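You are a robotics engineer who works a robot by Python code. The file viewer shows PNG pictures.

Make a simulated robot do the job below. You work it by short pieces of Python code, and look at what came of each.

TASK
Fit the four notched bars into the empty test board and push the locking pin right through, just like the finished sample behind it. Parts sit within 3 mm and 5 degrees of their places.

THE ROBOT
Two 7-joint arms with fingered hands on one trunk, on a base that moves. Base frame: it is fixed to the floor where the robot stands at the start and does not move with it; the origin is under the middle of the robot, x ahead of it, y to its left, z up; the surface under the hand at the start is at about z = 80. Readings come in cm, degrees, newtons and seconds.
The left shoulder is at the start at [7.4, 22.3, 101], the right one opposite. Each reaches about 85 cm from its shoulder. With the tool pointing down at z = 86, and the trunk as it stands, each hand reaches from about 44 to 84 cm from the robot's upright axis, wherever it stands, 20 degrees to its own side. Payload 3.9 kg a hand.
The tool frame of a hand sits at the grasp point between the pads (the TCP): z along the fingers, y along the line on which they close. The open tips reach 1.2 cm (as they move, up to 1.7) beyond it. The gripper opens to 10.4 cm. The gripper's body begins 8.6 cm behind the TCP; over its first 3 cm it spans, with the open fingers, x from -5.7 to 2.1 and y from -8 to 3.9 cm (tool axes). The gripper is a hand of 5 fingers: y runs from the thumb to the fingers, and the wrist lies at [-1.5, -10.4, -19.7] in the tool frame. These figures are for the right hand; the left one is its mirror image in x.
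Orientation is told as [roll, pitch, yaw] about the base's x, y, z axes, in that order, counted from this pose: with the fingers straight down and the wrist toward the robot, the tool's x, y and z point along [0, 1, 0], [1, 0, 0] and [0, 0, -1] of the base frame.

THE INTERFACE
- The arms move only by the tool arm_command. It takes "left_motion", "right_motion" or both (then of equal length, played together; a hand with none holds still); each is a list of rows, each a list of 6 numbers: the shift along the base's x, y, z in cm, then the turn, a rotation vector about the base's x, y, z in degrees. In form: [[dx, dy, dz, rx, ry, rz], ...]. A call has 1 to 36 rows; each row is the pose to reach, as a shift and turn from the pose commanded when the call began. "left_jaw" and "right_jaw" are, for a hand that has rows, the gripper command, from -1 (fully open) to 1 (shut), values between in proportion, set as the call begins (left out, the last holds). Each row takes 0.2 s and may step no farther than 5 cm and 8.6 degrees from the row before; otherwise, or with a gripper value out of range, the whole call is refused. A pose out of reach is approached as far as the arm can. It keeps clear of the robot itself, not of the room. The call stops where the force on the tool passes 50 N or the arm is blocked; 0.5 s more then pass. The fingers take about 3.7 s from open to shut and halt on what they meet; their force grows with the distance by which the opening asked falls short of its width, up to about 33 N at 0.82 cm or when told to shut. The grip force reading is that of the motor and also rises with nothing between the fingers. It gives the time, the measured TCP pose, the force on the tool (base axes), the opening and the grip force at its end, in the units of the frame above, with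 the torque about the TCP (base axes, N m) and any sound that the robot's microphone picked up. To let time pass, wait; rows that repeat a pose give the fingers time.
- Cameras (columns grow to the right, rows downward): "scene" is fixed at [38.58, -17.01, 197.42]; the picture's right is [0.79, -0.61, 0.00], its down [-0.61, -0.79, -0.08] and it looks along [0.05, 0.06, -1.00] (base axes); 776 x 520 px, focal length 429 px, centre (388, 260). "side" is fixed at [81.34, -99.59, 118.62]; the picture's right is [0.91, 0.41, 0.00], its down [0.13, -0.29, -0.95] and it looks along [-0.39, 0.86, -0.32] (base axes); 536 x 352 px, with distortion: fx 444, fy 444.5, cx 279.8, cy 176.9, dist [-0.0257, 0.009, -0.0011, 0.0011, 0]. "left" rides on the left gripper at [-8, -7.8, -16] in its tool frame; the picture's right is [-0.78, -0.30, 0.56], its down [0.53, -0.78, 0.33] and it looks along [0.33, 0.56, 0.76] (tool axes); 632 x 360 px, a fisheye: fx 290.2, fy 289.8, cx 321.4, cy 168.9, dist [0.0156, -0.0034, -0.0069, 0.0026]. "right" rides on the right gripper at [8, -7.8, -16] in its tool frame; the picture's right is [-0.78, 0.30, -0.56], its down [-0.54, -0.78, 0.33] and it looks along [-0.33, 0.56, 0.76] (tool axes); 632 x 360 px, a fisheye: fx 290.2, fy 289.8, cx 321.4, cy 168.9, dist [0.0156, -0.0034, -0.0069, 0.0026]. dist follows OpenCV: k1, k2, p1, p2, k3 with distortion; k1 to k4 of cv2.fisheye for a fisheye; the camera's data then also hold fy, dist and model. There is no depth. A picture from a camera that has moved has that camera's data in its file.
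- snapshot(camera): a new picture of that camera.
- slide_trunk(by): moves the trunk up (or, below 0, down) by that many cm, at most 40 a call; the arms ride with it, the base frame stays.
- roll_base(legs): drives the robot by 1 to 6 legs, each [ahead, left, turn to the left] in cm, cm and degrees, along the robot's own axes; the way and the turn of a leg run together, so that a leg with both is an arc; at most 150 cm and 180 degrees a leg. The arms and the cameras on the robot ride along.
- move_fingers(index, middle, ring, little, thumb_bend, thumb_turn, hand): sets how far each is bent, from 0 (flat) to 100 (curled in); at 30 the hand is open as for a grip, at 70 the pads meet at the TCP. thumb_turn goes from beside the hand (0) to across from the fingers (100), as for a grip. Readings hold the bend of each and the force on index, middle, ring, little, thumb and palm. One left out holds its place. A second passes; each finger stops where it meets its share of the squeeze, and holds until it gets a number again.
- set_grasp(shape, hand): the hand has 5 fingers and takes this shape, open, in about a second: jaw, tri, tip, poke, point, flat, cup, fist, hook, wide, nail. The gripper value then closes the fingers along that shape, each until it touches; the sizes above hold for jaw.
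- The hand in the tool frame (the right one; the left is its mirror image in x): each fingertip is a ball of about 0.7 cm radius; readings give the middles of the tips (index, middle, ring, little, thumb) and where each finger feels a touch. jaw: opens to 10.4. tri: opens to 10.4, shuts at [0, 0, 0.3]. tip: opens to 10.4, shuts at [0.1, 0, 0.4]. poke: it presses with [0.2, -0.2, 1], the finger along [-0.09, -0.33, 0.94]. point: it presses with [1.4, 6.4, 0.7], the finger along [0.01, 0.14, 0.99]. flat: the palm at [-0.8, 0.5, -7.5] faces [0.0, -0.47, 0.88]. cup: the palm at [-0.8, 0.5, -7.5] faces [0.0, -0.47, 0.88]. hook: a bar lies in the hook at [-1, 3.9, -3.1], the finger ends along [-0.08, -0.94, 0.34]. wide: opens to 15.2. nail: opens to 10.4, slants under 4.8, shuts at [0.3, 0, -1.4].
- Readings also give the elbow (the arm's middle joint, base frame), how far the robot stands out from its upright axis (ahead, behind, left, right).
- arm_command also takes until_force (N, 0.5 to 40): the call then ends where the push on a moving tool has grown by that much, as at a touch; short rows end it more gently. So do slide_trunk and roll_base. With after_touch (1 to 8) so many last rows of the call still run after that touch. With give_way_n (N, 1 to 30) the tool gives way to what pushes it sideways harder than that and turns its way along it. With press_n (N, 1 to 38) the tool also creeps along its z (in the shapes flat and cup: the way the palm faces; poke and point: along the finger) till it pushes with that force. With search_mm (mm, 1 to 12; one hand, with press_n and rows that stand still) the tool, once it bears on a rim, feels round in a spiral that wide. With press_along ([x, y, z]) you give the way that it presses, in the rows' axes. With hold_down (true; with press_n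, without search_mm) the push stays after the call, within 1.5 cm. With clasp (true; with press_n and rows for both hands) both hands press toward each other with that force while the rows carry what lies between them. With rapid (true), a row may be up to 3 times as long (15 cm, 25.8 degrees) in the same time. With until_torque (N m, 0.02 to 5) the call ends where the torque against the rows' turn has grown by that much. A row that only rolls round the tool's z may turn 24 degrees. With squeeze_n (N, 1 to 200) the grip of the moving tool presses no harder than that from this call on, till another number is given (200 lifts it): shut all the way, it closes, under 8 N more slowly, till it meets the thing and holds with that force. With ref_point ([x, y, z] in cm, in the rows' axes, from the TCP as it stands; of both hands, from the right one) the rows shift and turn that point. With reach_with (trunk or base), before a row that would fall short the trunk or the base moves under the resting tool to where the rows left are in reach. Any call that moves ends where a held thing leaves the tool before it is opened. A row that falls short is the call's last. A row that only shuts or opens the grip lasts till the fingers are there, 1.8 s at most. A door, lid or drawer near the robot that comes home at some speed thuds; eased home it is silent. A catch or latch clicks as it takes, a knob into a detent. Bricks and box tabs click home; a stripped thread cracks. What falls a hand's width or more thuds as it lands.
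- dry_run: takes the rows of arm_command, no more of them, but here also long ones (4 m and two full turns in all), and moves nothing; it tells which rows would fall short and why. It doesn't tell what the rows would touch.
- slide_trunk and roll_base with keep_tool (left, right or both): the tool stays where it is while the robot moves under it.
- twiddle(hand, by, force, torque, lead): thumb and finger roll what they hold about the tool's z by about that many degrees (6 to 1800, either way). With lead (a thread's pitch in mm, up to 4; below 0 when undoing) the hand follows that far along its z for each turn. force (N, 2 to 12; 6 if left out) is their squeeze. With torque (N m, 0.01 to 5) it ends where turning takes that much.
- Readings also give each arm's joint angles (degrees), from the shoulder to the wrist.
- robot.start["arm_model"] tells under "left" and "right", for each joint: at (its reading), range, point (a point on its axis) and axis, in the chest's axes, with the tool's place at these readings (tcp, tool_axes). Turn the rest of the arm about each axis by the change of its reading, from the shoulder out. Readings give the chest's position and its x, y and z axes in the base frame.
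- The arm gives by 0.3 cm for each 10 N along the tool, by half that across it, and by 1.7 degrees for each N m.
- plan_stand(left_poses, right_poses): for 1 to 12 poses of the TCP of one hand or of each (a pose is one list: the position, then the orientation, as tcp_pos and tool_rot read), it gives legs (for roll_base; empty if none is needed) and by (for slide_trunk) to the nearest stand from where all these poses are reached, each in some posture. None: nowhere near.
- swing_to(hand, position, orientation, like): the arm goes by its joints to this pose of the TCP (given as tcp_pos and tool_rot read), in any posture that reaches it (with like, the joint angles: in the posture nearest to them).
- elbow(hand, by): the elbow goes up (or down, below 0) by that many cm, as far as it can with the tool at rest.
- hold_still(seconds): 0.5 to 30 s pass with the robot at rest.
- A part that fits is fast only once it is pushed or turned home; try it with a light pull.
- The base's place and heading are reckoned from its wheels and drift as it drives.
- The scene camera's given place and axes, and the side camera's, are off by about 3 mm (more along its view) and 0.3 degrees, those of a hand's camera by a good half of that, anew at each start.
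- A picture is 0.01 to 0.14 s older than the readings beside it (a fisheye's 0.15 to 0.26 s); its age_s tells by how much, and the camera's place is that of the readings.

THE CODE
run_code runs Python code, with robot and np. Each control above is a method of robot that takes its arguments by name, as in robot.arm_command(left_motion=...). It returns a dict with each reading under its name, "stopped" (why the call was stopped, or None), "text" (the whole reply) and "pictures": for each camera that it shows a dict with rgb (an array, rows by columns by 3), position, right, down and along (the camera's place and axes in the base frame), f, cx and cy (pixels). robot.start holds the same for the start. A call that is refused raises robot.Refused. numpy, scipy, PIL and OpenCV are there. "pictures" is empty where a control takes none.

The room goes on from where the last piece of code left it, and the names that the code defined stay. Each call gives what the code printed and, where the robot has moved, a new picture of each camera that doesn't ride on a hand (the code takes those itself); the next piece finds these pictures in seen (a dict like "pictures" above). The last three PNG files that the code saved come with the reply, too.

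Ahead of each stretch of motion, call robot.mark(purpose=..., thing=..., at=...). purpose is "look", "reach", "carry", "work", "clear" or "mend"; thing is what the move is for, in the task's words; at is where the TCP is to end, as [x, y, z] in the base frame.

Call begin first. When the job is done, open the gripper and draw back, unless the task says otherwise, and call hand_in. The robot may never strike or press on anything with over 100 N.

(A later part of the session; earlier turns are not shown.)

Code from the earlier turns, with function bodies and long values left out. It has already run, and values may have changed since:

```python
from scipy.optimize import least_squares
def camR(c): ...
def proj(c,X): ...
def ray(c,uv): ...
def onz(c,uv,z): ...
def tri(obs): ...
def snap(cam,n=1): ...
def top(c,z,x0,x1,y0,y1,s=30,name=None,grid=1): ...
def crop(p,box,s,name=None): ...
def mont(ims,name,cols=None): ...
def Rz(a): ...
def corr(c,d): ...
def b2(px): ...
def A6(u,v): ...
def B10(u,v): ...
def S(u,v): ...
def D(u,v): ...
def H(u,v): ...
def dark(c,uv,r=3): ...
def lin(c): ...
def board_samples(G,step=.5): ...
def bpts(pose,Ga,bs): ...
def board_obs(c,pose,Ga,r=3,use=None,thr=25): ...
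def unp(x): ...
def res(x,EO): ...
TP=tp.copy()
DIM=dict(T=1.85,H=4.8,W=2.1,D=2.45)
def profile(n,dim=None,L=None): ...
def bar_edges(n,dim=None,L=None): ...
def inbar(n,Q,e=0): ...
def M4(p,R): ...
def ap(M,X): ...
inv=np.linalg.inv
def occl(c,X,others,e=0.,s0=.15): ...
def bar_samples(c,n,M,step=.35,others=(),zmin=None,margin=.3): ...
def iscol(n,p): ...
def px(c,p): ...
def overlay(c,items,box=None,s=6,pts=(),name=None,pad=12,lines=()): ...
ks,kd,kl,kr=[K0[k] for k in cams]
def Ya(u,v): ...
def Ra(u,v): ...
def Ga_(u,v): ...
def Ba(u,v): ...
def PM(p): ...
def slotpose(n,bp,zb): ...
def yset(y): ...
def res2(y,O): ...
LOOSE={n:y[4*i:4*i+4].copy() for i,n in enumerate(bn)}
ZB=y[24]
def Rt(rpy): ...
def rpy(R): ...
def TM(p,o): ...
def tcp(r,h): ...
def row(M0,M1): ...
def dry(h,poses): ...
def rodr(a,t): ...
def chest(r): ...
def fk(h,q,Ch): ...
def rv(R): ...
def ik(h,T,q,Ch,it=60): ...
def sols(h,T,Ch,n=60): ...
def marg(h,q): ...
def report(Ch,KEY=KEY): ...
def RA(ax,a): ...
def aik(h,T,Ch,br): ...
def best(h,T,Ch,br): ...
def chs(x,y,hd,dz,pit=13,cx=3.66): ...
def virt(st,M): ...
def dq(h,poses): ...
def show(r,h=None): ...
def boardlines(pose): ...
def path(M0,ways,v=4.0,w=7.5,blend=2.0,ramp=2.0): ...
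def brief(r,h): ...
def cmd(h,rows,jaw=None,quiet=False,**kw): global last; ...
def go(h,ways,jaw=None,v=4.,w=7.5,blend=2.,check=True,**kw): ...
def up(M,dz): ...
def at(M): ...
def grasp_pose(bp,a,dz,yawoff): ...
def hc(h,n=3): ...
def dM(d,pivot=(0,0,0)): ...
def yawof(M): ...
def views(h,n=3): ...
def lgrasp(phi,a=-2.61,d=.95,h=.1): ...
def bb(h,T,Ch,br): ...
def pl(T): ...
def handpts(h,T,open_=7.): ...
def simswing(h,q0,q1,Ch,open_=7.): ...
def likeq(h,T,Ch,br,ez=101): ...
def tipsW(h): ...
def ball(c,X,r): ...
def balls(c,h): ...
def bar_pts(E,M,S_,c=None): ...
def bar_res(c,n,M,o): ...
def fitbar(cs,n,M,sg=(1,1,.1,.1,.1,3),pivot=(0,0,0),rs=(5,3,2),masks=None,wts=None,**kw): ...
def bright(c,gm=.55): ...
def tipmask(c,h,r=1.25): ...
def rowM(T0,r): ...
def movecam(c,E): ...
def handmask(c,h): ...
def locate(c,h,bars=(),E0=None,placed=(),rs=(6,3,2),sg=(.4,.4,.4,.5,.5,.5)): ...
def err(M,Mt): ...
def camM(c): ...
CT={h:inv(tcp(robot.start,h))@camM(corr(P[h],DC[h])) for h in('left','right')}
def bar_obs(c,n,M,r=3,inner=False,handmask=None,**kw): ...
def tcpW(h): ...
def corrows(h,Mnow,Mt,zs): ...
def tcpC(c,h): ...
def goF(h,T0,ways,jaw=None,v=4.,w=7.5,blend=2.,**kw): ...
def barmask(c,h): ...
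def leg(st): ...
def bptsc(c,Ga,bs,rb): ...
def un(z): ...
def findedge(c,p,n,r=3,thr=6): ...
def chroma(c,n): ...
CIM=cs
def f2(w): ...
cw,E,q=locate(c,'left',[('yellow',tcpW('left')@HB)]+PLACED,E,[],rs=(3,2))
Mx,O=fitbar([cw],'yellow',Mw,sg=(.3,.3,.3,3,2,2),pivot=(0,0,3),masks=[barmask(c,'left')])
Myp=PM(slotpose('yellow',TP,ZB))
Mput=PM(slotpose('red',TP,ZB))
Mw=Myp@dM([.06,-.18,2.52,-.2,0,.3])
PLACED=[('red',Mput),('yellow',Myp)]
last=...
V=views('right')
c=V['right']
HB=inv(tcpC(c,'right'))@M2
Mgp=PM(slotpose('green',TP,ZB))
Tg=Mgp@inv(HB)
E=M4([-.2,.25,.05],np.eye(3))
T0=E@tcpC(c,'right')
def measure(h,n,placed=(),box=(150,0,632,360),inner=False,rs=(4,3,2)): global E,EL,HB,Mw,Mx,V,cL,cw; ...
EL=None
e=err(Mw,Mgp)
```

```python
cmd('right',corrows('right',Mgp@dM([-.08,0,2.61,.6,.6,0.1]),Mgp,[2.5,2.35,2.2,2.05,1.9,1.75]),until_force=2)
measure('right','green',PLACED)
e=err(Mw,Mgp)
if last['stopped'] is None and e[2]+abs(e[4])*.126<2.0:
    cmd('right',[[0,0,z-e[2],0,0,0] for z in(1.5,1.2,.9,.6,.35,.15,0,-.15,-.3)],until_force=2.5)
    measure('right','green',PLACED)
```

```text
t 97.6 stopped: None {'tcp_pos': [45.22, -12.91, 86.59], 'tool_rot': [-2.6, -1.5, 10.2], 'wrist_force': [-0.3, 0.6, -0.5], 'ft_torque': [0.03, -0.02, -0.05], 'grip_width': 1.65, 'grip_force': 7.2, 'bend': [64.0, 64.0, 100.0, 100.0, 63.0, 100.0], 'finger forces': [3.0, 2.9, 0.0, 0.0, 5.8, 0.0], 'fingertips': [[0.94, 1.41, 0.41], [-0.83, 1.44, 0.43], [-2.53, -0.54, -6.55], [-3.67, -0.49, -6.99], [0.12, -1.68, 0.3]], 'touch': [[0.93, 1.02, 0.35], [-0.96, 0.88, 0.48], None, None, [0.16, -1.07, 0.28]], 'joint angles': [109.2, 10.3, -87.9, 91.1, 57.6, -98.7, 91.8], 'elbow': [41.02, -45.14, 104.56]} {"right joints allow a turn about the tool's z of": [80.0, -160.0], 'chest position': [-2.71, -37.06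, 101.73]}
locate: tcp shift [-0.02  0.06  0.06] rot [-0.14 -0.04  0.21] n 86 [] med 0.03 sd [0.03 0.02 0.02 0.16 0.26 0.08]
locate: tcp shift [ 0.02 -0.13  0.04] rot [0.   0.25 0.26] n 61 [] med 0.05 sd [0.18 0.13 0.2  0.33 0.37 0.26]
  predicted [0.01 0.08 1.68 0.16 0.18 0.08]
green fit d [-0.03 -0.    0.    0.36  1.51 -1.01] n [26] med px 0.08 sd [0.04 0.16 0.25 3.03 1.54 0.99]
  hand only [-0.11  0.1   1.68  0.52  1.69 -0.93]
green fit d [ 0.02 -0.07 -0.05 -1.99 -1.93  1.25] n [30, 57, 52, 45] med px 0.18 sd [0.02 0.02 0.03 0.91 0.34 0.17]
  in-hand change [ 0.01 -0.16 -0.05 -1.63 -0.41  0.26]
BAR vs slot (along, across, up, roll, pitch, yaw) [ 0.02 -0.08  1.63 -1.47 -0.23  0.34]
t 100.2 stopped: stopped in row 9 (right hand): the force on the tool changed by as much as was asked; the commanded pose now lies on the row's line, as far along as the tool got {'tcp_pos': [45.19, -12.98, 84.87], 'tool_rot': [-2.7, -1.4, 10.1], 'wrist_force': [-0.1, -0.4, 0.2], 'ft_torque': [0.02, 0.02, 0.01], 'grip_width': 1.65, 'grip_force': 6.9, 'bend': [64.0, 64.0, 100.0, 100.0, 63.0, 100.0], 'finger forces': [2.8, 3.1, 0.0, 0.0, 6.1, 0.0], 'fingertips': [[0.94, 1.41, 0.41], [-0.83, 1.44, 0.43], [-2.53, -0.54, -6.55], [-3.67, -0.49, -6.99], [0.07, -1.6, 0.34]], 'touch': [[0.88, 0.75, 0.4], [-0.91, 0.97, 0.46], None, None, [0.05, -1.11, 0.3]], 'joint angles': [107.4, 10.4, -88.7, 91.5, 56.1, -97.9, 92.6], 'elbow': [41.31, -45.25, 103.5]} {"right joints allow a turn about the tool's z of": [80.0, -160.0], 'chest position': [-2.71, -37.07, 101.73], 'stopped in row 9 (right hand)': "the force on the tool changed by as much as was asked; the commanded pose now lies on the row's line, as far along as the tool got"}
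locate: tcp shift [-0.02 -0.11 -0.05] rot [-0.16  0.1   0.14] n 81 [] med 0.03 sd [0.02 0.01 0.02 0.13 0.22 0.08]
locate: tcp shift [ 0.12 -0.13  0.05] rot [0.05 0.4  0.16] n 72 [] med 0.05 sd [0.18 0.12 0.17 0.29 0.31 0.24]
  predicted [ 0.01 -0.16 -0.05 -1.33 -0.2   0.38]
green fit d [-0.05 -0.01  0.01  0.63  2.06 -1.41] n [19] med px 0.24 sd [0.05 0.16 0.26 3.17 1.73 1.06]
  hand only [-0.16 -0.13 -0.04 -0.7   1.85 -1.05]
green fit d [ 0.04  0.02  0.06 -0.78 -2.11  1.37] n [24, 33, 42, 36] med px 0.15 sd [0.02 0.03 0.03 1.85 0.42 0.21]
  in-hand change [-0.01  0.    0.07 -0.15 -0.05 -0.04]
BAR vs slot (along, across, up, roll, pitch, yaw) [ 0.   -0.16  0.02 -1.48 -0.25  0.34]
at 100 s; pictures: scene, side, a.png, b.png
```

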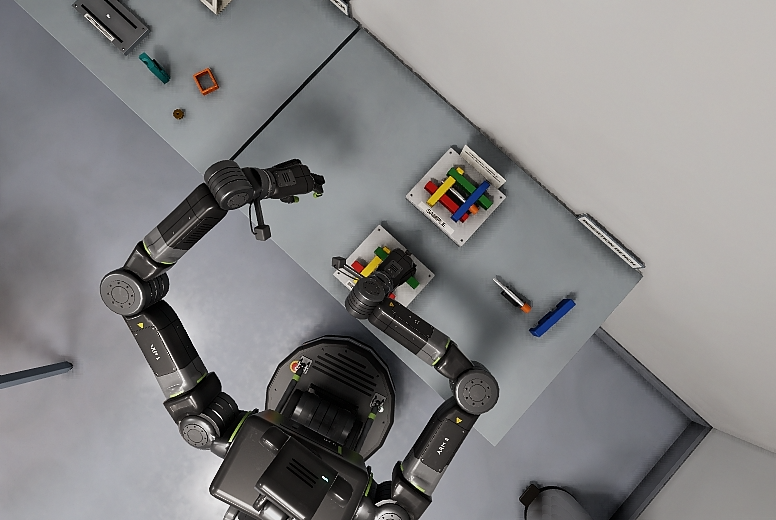

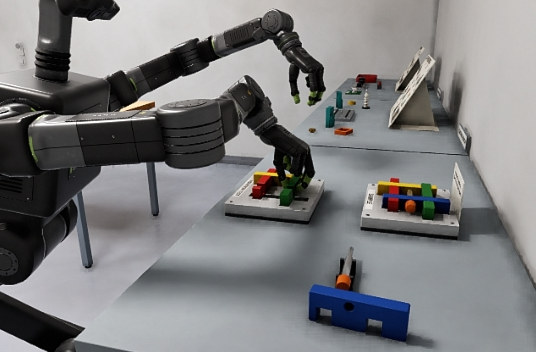

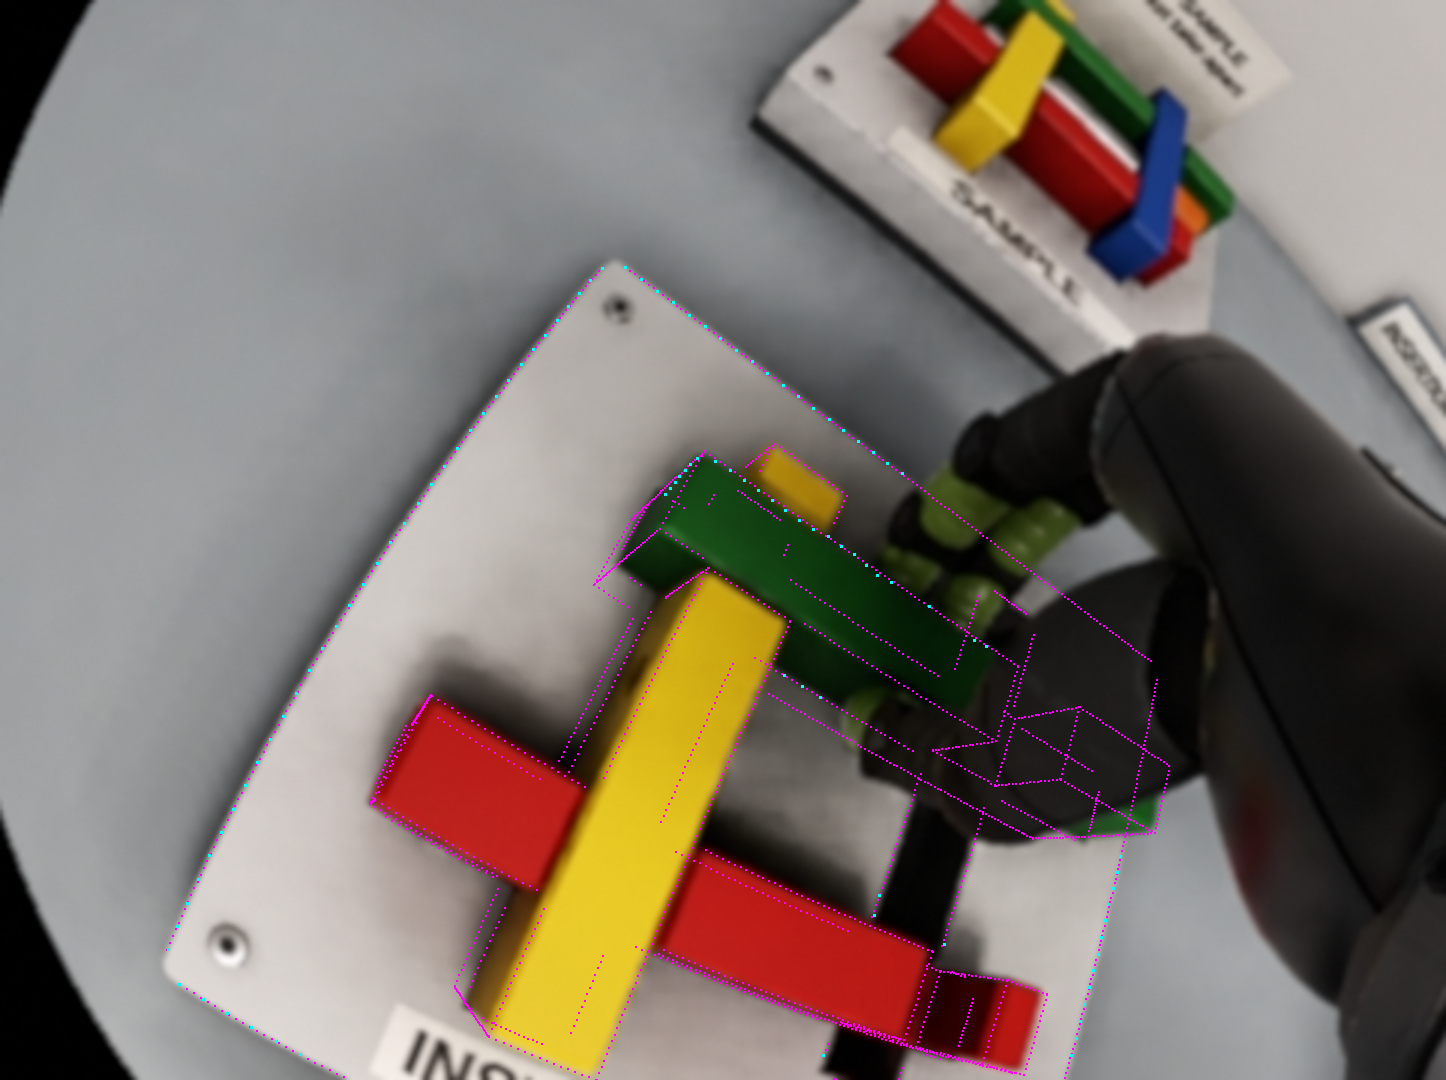

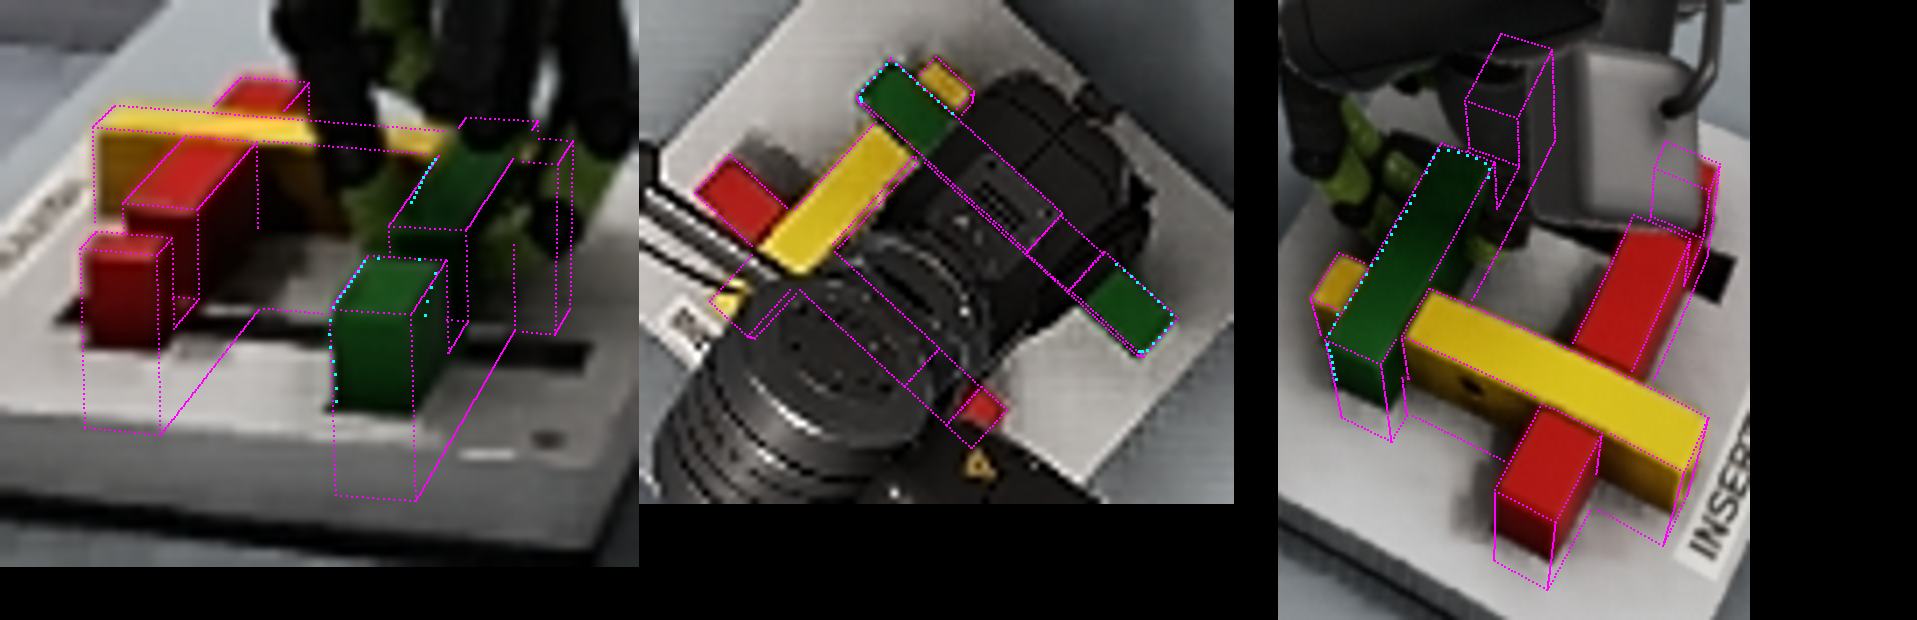

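```python
def onface(c,uv,M,y):
    o=ap(inv(M),c['position']);d=M[:3,:3].T@ray(c,uv);return o+d*(y-o[1])/d[1]
Mb=PM(LOOSE['blue'])
Mb,_=fitbar([kd,ks,CIM[1]],'blue',Mb,sg=(.3,.3,.1,.1,.1,1))
for uv in((441,617),(396,612),(487,622),(441,577),(441,658)): print(onface(kd,(300+uv[0]/9,238+uv[1]/9),Mb,-.965))
Gb=TM(ap(Mb,[-.98,0,DIM['H']-.85]),[0,-1.,yawof(Mb)+90]);T0=tcpW('right')
robot.mark(purpose='clear',thing='green notched bar',at=at(up(T0,6)))
cmd('right',[[0]*6]*2,jaw=.38,quiet=True);print(last['right_grip_width'],last['right_finger forces'])
assert max(last['right_finger forces'])<2
robot.mark(purpose='reach',thing='blue notched bar',at=at(Gb))
goF('right',T0,[up(T0,6),up(Gb,7),up(Gb,4)])
PLACED=[('red',Mput),('yellow',Myp),('green',Mgp)]
V=views('right');c=V['right']
Mb2,O=fitbar([c],'blue',Mb,sg=(1,1,.3,.3,.3,2),rs=(9,5,3,2),masks=[barmask(c,'right')])
overlay(c,[('blue',Mb2)],box=(0,0,482,360),s=3,pts=O[0][1],lines=[boardlines(TP)],name='a.png')
cL,EL,qL=locate(hc('left',2),'left',PLACED,EL,[],rs=(4,2,2))
for n,M in PLACED:
    Mx,O=fitbar([V['side'],V['scene'],cL],n,M,sg=(.3,.3,.3,1,1,1),zmin=83.45,others=[p for p in PLACED if p[0]!=n])
```

```text
blue fit d [-0.03 -0.13  0.08 -1.32  0.02 -0.  ] n [131, 121, 113] med px 0.19 sd [0.01 0.02 0.01 0.42 0.09 0.16]
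[-0.98 -0.97  3.51]
[-1.64 -0.97  3.43]
[-0.3  -0.97  3.59]
[-1.01 -0.97  4.17]
[-0.94 -0.97  2.82]
3.09 [0.0, 0.0, 0.0, 0.0, 0.0, 0.0]
t 106.2 stopped: None {'tcp_pos': [68.86, -49.33, 88.34], 'tool_rot': [0.5, -1.0, 92.6], 'wrist_force': [-0.3, 0.3, 0.1], 'ft_torque': [0.01, -0.02, 0.01], 'grip_width': 3.13, 'grip_force': 0.0, 'bend': [58.0, 57.0, 95.0, 96.0, 58.0, 100.0], 'finger forces': [0.0, 0.0, 0.0, 0.0, 0.0, 0.0], 'fingertips': [[0.96, 2.28, 0.42], [-0.9, 2.25, 0.41], [-2.55, -0.68, -5.53], [-3.57, -0.83, -6.13], [0.02, -2.39, 0.25]], 'joint angles': [102.3, 46.1, -65.5, 36.7, 107.4, -94.3, -72.6], 'elbow': [41.38, -65.79, 101.51]} {"right joints allow a turn about the tool's z of": [200.0, -10.0], 'chest position': [-2.58, -37.19, 101.93]}
blue fit d [-0.33 -0.36  0.57  2.86 -0.05  0.04] n [72] med px 0.16 sd [0.03 0.08 0.27 0.73 0.24 0.26]
locate: tcp shift [-0.03  0.02  0.  ] rot [-0.04  0.25  0.25] n 99 [] med 0.04 sd [0.15 0.1  0.15 0.24 0.25 0.19]
red fit d [ 0.02 -0.01 -0.06 -0.36  0.02 -0.05] n [0, 84, 62] med px 0.09 sd [0.04 0.04 0.06 0.57 0.48 0.14]
yellow fit d [-0.05  0.43  0.13  5.12 -0.24 -0.01] n [2, 57, 52] med px 0.13 sd [0.04 0.07 0.04 0.97 0.45 0.27]
green fit d [ 0.02 -0.12 -0.06 -0.73  0.09  0.11] n [5, 64, 55] med px 0.21 sd [0.05 0.09 0.05 1.15 0.43 0.2 ]
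at 106 s; pictures: scene, side, a.png
```

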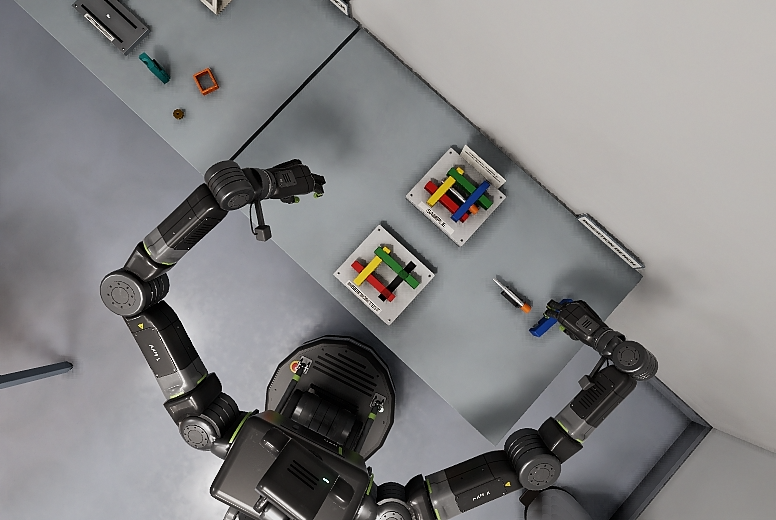

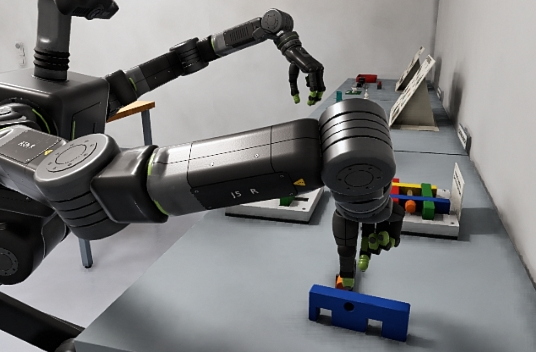

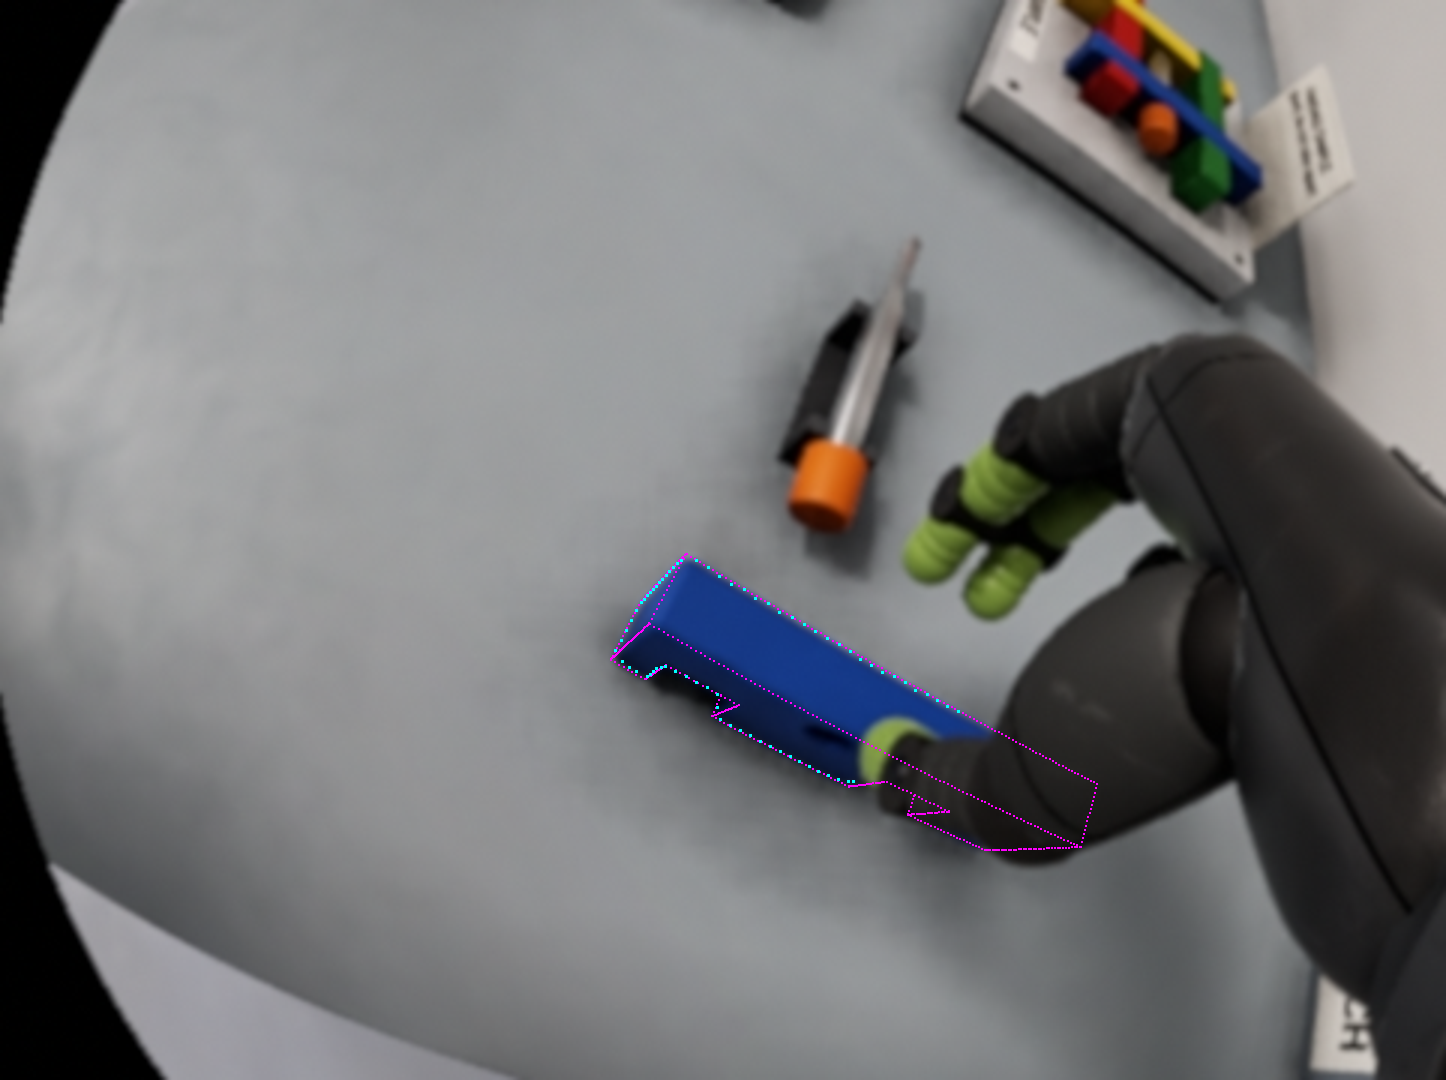

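```python
def rob(r,hard=True): return np.sign(r)*np.sqrt(np.log1p(r*r)) if hard else np.sign(r)*np.sqrt(2*(np.sqrt(1+r*r)-1))
def fitbar(cs,n,M,sg=(1,1,.1,.1,.1,3),pivot=(0,0,0),rs=(5,3,2),masks=None,wts=None,**kw):
    d=np.zeros(6);sg=np.array(sg,float)
    for r in rs:
        O=[bar_obs(c,n,M@dM(d,pivot),r=r if c.get('model')=='fisheye' else min(r,2.5),handmask=None if masks is None else masks[i],**kw) for i,c in enumerate(cs)]
        def f(d): return np.concatenate([d/sg]+[rob(bar_res(c,n,M@dM(d,pivot),o)/.5,r<=2)*.5*(1 if wts is None else wts[i]) for i,(c,o) in enumerate(zip(cs,O))])
        s=least_squares(f,d);d=s.x
    print(n,'fit d',d,'n',[len(o[0]) for o in O],'med px %.2f'%(np.median(abs(s.fun[6:]))),'sd',np.sqrt(np.diag(inv(s.jac.T@s.jac+1e-6*np.eye(6)))))
    return M@dM(d,pivot),O
CPIN1=c
Mb=PM(LOOSE['blue'])
Mb2,O=fitbar([c],'blue',Mb,sg=(1,1,.15,.3,.3,1),rs=(9,5,3,2),masks=[barmask(c,'right')])
print(onface(c,(828/3,736/3),Mb2,-.965),pl(tcpC(c,'right')))
for n,M in PLACED:
    Mx,O=fitbar([V['scene'],cL],n,M,sg=(.3,.3,.3,.5,1,1),zmin=83.45,others=[p for p in PLACED if p[0]!=n])
Eb=Mb@inv(Mb2);print(ap(Eb,tcpC(c,'right')[:3,3])-tcpC(c,'right')[:3,3])
tw=ap(Eb@tcpC(c,'right'),last['right_fingertips'])
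overlay(V['side'],[('blue',Mb)],s=900,lines=[ball(V['side'],tw[i],r) for i,r in((0,.7),(1,.7),(4,.85))],name='a.png')
```

```text
blue fit d [-0.31 -0.32  0.04  0.02 -0.    0.13] n [73] med px 0.17 sd [0.03 0.04 0.12 0.27 0.28 0.37]
[-1.03 -0.96  3.52] [68.82621581688636, -49.4724384704972, 88.17840812995699, 0.49404488486255, -1.0075873080882727, 92.59689819199608]
red fit d [-0.01  0.01 -0.1  -0.    0.63 -0.07] n [86, 61] med px 0.09 sd [0.05 0.04 0.08 0.48 0.45 0.22]
yellow fit d [-0.04  0.06  0.08  0.03 -0.32  0.08] n [60, 52] med px 0.18 sd [0.05 0.05 0.07 0.49 0.7  0.46]
green fit d [ 0.03 -0.05 -0.04  0.    0.08  0.02] n [70, 55] med px 0.16 sd [0.07 0.05 0.08 0.48 0.64 0.32]
[ 0.29  0.34 -0.04]
at 106 s; pictures: a.png
```

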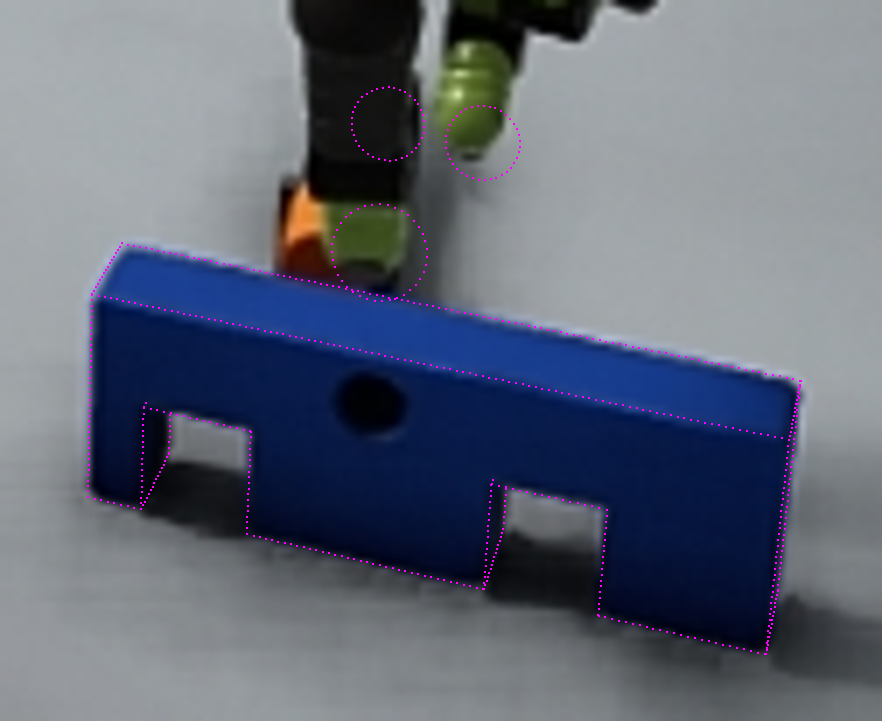

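```python
cwb=movecam(c,Eb)
Xm,r_=tri([(cwb,(990/3,592/3)),(V['side'],proj(V['side'],tw[1])+np.array([-11,-25])/7)]);print(Xm-tw[1],r_)
Xt,r_=tri([(cwb,(896/3,752/3)),(V['side'],proj(V['side'],tw[4])+np.array([-16,-5])/7)]);print(Xt-tw[4],r_)
dW=((Xm-tw[1])+(Xt-tw[4]))/2;Tc=tcpC(c,'right');dT=Tc[:3,:3].T@dW;print('tool offset',dT,CT['right'][:3,3])
```

```text
[-0.27  0.08  0.43] [array([ 0.2, -0. ]), array([-0.1,  0.1])]
[-0.24  0.06  0.06] [array([-1.4,  0.2]), array([ 0.6, -0.4])]
tool offset [ 0.25  0.09 -0.24] [  7.93  -7.81 -16.23]
at 106 s; pictures: none, as the robot has not moved
```

```python
CT['right']=inv(M4([.22,.08,-.15],np.eye(3)))@CT['right']
Gb=TM(ap(Mb2,[-.98,.05,DIM['H']-.9]),[0,-1.5,yawof(Mb2)+90])
robot.mark(purpose='reach',thing='blue notched bar',at=at(Gb))
goF('right',tcpC(c,'right'),[Gb],v=1.4)
V=views('right');c=V['right'];M1,O=fitbar([c],'blue',Mb2,sg=(.3,.3,.15,.4,.4,.5),pivot=(0,0,3),masks=[barmask(c,'right')],rs=(7,4,2));H1=inv(tcpC(c,'right'))@M1
print(ap(inv(H1),last['right_fingertips'])[[0,1,4]])
mont([overlay(c,[('blue',M1)],s=900,pts=O[0][1],pad=30),overlay(V['side'],[('blue',Mb)],s=900)],'a.png')
```

```text
t 107.5 stopped: None {'tcp_pos': [69.01, -49.85, 84.07], 'tool_rot': [0.1, -1.6, 93.0], 'wrist_force': [0.5, 0.5, 0.3], 'ft_torque': [0.0, -0.02, -0.02], 'grip_width': 3.13, 'grip_force': 0.1, 'bend': [58.0, 57.0, 95.0, 96.0, 58.0, 100.0], 'finger forces': [0.0, 0.1, 0.0, 0.0, 0.0, 0.0], 'fingertips': [[0.96, 2.28, 0.42], [-0.9, 2.25, 0.41], [-2.55, -0.68, -5.53], [-3.57, -0.83, -6.13], [0.02, -2.39, 0.25]], 'joint angles': [98.2, 48.2, -67.8, 38.8, 111.1, -89.9, -75.6], 'elbow': [41.44, -66.59, 99.57]} {"right joints allow a turn about the tool's z of": [200.0, -10.0], 'chest position': [-2.65, -37.17, 101.68]}
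blue fit d [ 0.05 -0.1   0.01  0.07  0.02  0.01] n [60] med px 0.27 sd [0.02 0.06 0.11 0.36 0.34 0.37]
[[-1.97  2.4   3.47]
 [-0.11  2.37  3.48]
 [-1.03 -2.27  3.51]]
at 107 s; pictures: scene, side, a.png
```

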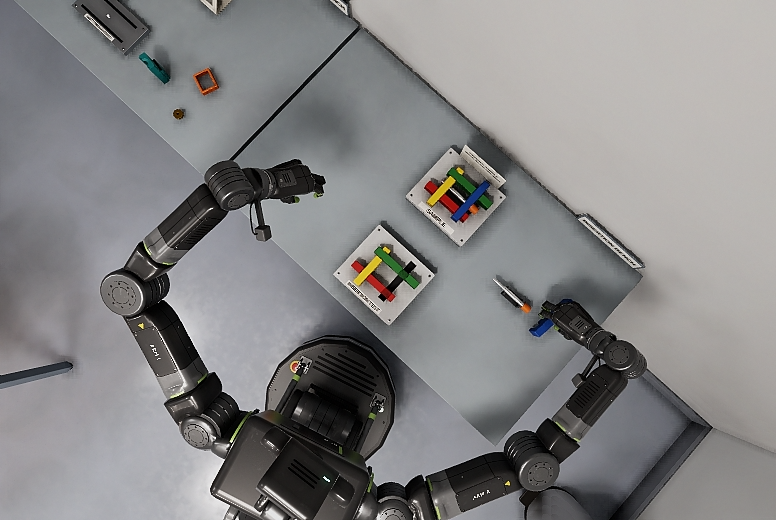

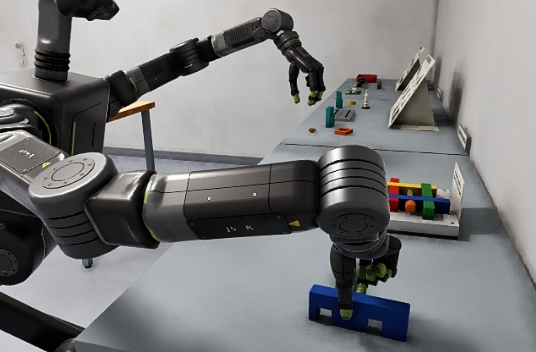

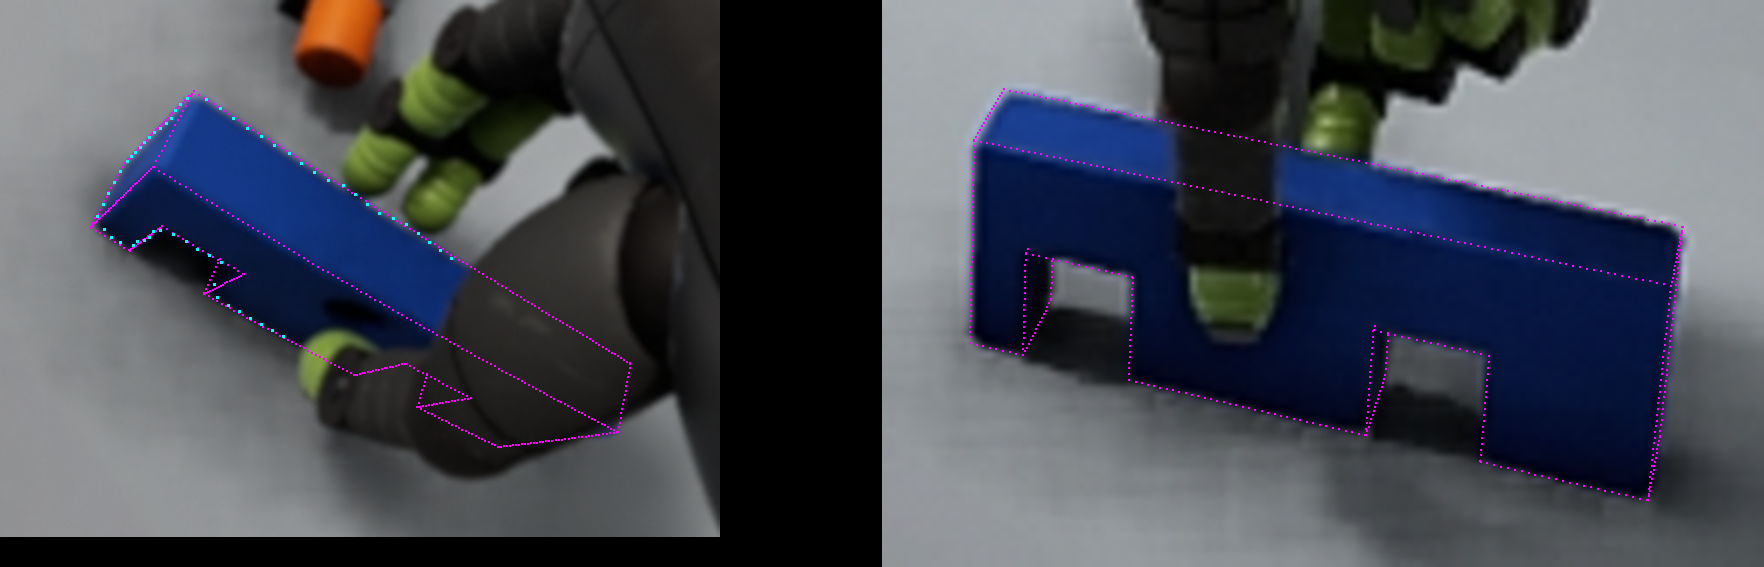

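```python
cmd('right',[[0]*6]*3,jaw=1,squeeze_n=7)
c=hc('right');M2,O=fitbar([c],'blue',tcpC(c,'right')@H1,sg=(.3,.4,.2,4,2,3),pivot=(0,0,3.5),masks=[barmask(c,'right')],rs=(8,5,3,2));H2=inv(tcpC(c,'right'))@M2
e=err(H2,H1);print(e)
if .5<last['right_grip_width']<2.1 and abs(e[3])<4:
    robot.mark(purpose='carry',thing='blue notched bar',at=[42.3,-16.7,85.0])
    cmd('right',[[0,0,z,0,0,0] for z in(.15,.4,.7)])
    V=views('right');c=V['right'];M2,O=fitbar([c],'blue',tcpC(c,'right')@H2,sg=(.3,.4,.2,4,2,3),pivot=(0,0,3.5),masks=[barmask(c,'right')],rs=(7,4,2))
HB=inv(tcpC(c,'right'))@M2
a=overlay(c,[('blue',M2)],s=900,pts=O[0][1],pad=30,name='a.png')
```

```text
t 109.3 stopped: None {'tcp_pos': [69.01, -49.84, 84.08], 'tool_rot': [0.1, -1.6, 93.0], 'wrist_force': [0.3, -0.1, 0.3], 'mean force': [0.02, 0.12, 0.18], 'ft_torque': [0.02, -0.01, -0.03], 'grip_width': 1.11, 'grip_force': 6.6, 'bend': [65.0, 65.0, 100.0, 100.0, 65.0, 100.0], 'finger forces': [3.7, 3.5, 0.0, 0.0, 7.6, 0.0], 'fingertips': [[0.86, 1.32, 0.5], [-0.8, 1.39, 0.46], [-2.52, -0.72, -6.25], [-3.59, -0.73, -6.75], [0.0, -1.53, 0.26]], 'touch': [[0.92, 0.83, 0.34], [-0.76, 0.84, 0.36], None, None, [0.02, -1.23, -0.07]], 'joint angles': [98.2, 48.2, -67.8, 38.8, 111.1, -89.9, -75.6], 'elbow': [41.44, -66.59, 99.57]} {"right joints allow a turn about the tool's z of": [200.0, -10.0], 'chest position': [-2.65, -37.17, 101.67]}
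blue fit d [ 0.01 -0.17  0.14 -5.24  0.73  0.63] n [63] med px 0.21 sd [0.03 0.1  0.16 0.89 0.72 0.57]
[-0.04 -0.49  0.15 -5.24  0.73  0.63]
at 109 s; pictures: scene, side, a.png
```

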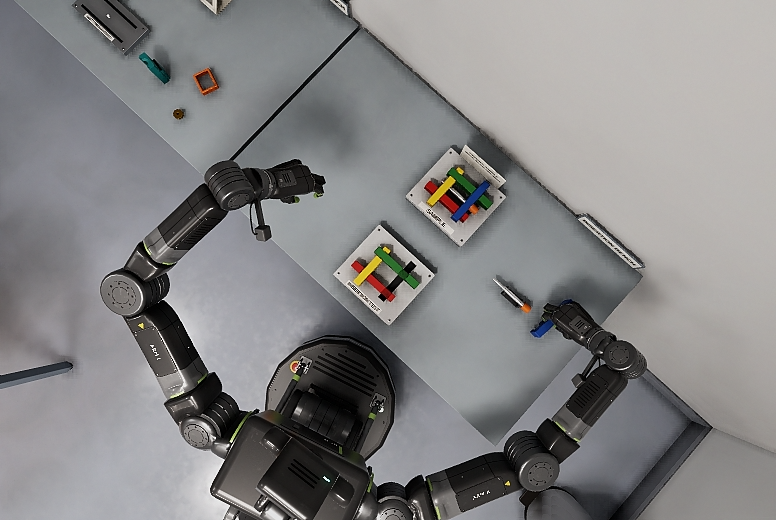

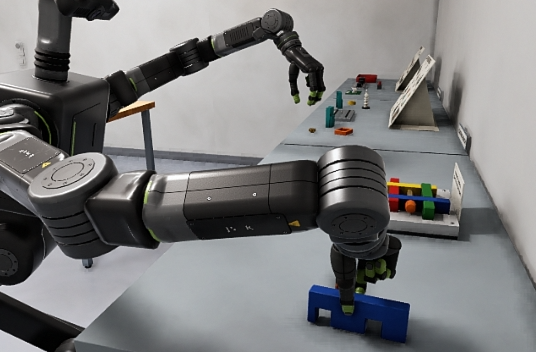

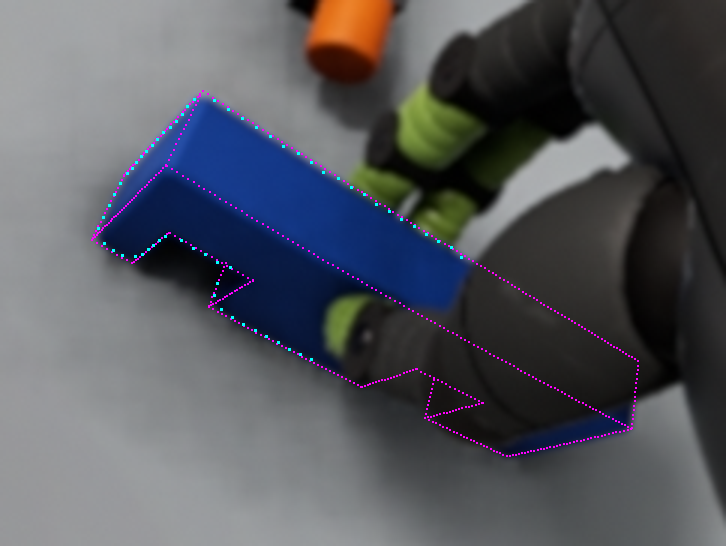

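```python
robot.mark(purpose='carry',thing='blue notched bar',at=[42.3,-16.7,85.0])
cmd('right',[[0,0,z,0,0,0] for z in(.15,.3)])
V=views('right');c=V['right'];M3,O=fitbar([c],'blue',tcpC(c,'right')@H2,sg=(.3,.4,.2,4,2,3),pivot=(0,0,3.5),masks=[barmask(c,'right')],rs=(9,6,4,2))
H3=inv(tcpC(c,'right'))@M3;print(err(H3,H1))
mont([overlay(c,[('blue',M3)],s=900,pts=O[0][1],pad=30),overlay(V['side'],[('blue',Mb@inv(M1)@M3)],s=900)],'a.png')
```

```text
t 110.1 stopped: None {'tcp_pos': [68.79, -49.82, 84.31], 'tool_rot': [0.1, -1.6, 93.0], 'wrist_force': [0.0, 0.1, -0.6], 'ft_torque': [-0.04, 0.0, 0.0], 'grip_width': 1.17, 'grip_force': 7.0, 'bend': [65.0, 66.0, 100.0, 100.0, 65.0, 100.0], 'finger forces': [4.1, 3.8, 0.0, 0.0, 8.3, 0.0], 'fingertips': [[0.93, 1.2, 0.37], [-0.87, 1.34, 0.39], [-2.49, -0.4, -6.6], [-3.63, -0.53, -6.99], [-0.03, -1.4, 0.24]], 'touch': [[0.85, 0.85, 0.37], [-0.9, 0.73, 0.43], None, None, [-0.07, -1.18, -0.03]], 'joint angles': [98.4, 48.3, -67.7, 39.3, 111.0, -90.1, -75.2], 'elbow': [41.35, -66.69, 99.8]} {"right joints allow a turn about the tool's z of": [200.0, -10.0], 'chest position': [-2.65, -37.17, 101.67]}
blue fit d [-0.05 -0.07  0.11 -0.75  0.46 -0.19] n [64] med px 0.14 sd [0.03 0.12 0.16 0.93 0.62 0.57]
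[-0.11 -0.6   0.27 -5.99  1.18  0.42]
at 110 s; pictures: scene, side, a.png
```

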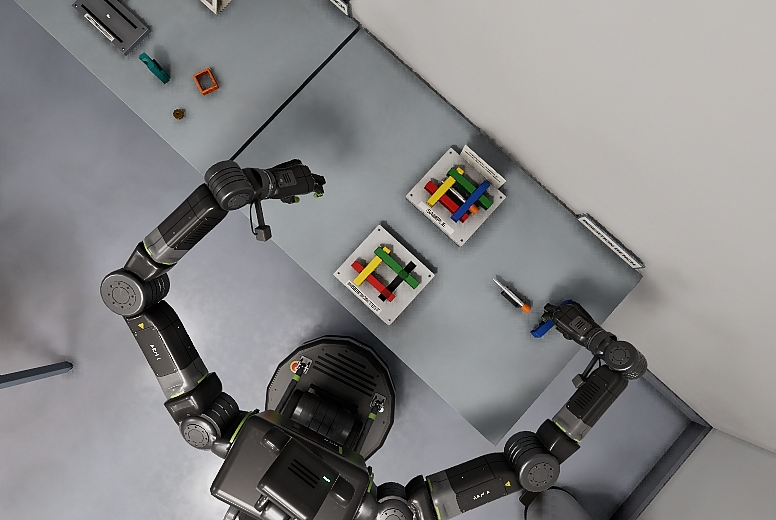

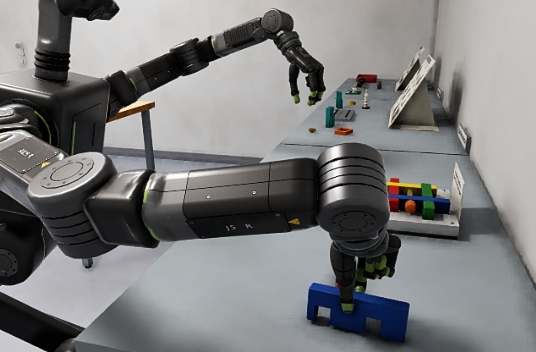

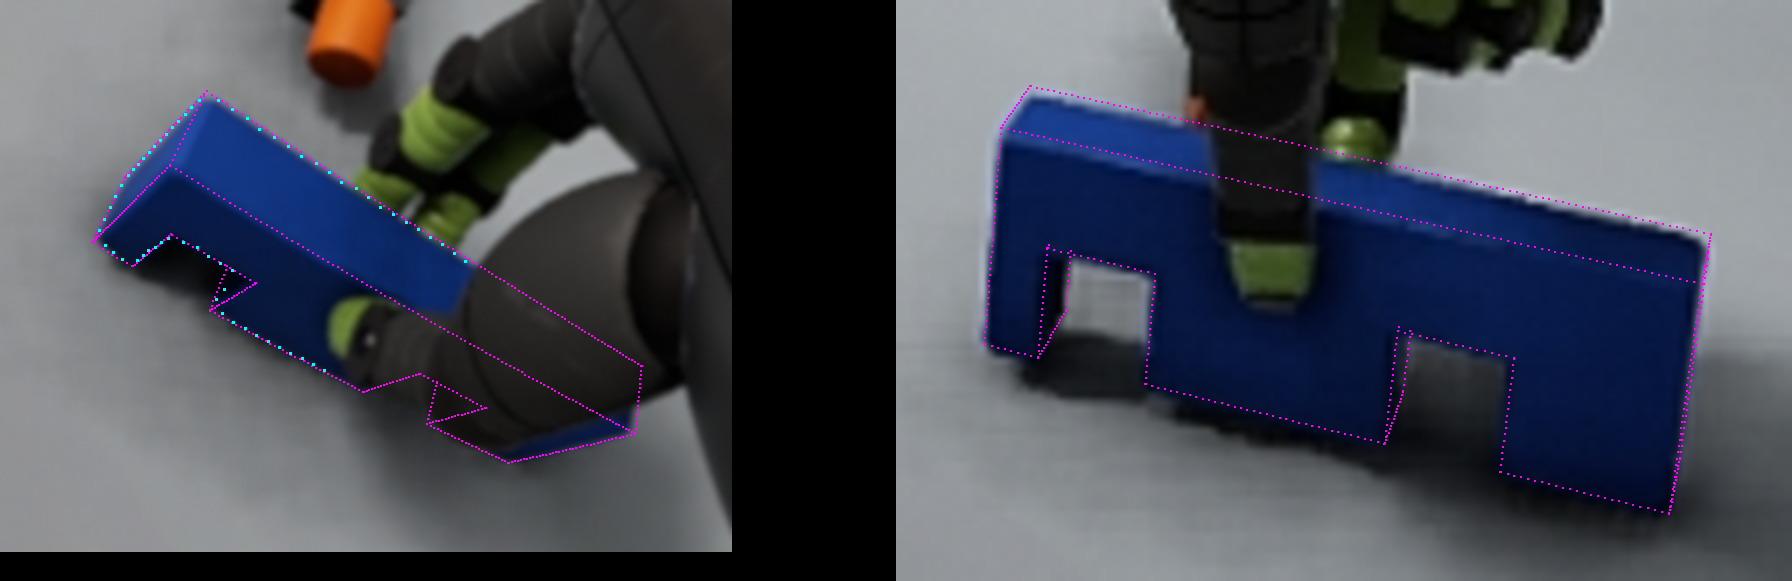

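```python
HB=H3;T0=tcpC(c,'right');Tn=PM([53,-42,83,6])@inv(HB)
goF('right',T0,[up(T0,1.2),PM([61,-48,82,4])@inv(HB),Tn],v=2.8,blend=1.2)
V=views('right');c=V['right'];M4_,O=fitbar([c],'blue',tcpC(c,'right')@H3,sg=(.3,.4,.2,4,2,3),pivot=(0,0,3.5),masks=[barmask(c,'right')],rs=(9,6,4,2))
HB=inv(tcpC(c,'right'))@M4_;e=err(HB,H3);print(e)
overlay(c,[('blue',M4_)],s=900,pts=O[0][1],pad=30,name='c.png')
if abs(e[3])<3 and abs(e[4])<4 and last['stopped'] is None:
    Mbp=PM(slotpose('blue',TP,ZB));Tg=Mbp@inv(HB);E=M4([.1,.2,0],np.eye(3));T0=E@tcpC(c,'right')
    robot.mark(purpose='carry',thing='blue notched bar',at=at(Tg))
    goF('right',T0,[PM([47,-27,87.8,8.5])@inv(HB),up(Tg,6.4),up(Tg,5.5)],v=2.8,blend=1.)
    measure('right','blue',PLACED,rs=(6,3,2))
```

```text
t 112.2 stopped: None {'tcp_pos': [52.14, -41.73, 86.66], 'tool_rot': [-1.5, -7.4, 95.7], 'wrist_force': [-0.1, -0.7, -1.3], 'ft_torque': [-0.01, -0.01, -0.01], 'grip_width': 1.17, 'grip_force': 7.2, 'bend': [65.0, 66.0, 100.0, 100.0, 65.0, 100.0], 'finger forces': [3.9, 3.7, 0.1, 0.1, 8.5, 0.0], 'fingertips': [[0.93, 1.2, 0.37], [-0.87, 1.34, 0.39], [-2.49, -0.4, -6.6], [-3.63, -0.53, -6.99], [0.02, -1.53, 0.25]], 'touch': [[0.89, 0.94, 0.38], [-0.92, 0.75, 0.32], None, None, [0.0, -1.19, 0.02]], 'joint angles': [88.2, 69.4, -63.6, 98.6, 115.8, -69.0, -44.9], 'elbow': [34.99, -77.14, 98.54]} {"right joints allow a turn about the tool's z of": [210.0, -140.0], 'chest position': [-2.7, -37.18, 101.64]}
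blue fit d [ 0.01 -0.07 -0.01  0.32 -0.22 -1.34] n [65] med px 0.18 sd [0.04 0.11 0.15 0.91 0.64 0.56]
[ 0.03 -0.05 -0.01  0.32 -0.22 -1.34]
t 115.8 stopped: None {'tcp_pos': [42.52, -16.43, 90.42], 'tool_rot': [-0.9, -7.5, 100.6], 'wrist_force': [0.3, -0.2, -1.2], 'ft_torque': [0.0, 0.01, 0.03], 'grip_width': 1.17, 'grip_force': 7.3, 'bend': [65.0, 66.0, 100.0, 100.0, 65.0, 100.0], 'finger forces': [3.9, 3.7, 0.0, 0.0, 8.5, 0.0], 'fingertips': [[0.93, 1.2, 0.37], [-0.87, 1.34, 0.39], [-2.49, -0.4, -6.6], [-3.63, -0.53, -6.99], [0.07, -1.4, 0.32]], 'touch': [[0.9, 0.87, 0.48], [-0.86, 0.71, 0.26], None, None, [0.03, -1.2, -0.1]], 'joint angles': [100.4, 33.5, -72.6, 96.5, 98.5, -62.4, -13.5], 'elbow': [42.71, -58.3, 100.6]} {"right joints allow a turn about the tool's z of": [210.0, -140.0], 'chest position': [-2.79, -36.97, 101.76]}
locate: tcp shift [ 0.07  0.46 -0.08] rot [-0.01  0.02  0.13] n 78 [] med 0.04 sd [0.04 0.03 0.04 0.2  0.25 0.11]
locate: tcp shift [ 0.04 -0.13 -0.07] rot [0.1  0.29 0.07] n 69 [] med 0.06 sd [0.17 0.13 0.17 0.32 0.28 0.23]
  predicted [ 0.11  0.17  5.48  0.21 -0.06  0.21]
blue fit d [ 0.01  0.01  0.02 -1.02  0.61  0.77] n [64] med px 0.25 sd [0.03 0.12 0.16 0.95 0.64 0.56]
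  hand only [ 0.09  0.12  5.49 -0.81  0.54  0.99]
blue fit d [ 0.02  0.08 -0.09 -0.42 -0.34 -0.01] n [64, 137, 63, 99] med px 0.19 sd [0.02 0.03 0.03 0.57 0.35 0.33]
  in-hand change [ 0.01  0.01 -0.07 -1.44  0.27  0.77]
BAR vs slot (along, across, up, roll, pitch, yaw) [ 0.13  0.18  5.4  -1.24  0.2   0.98]
at 116 s; pictures: scene, side, c.png, a.png, b.png
```

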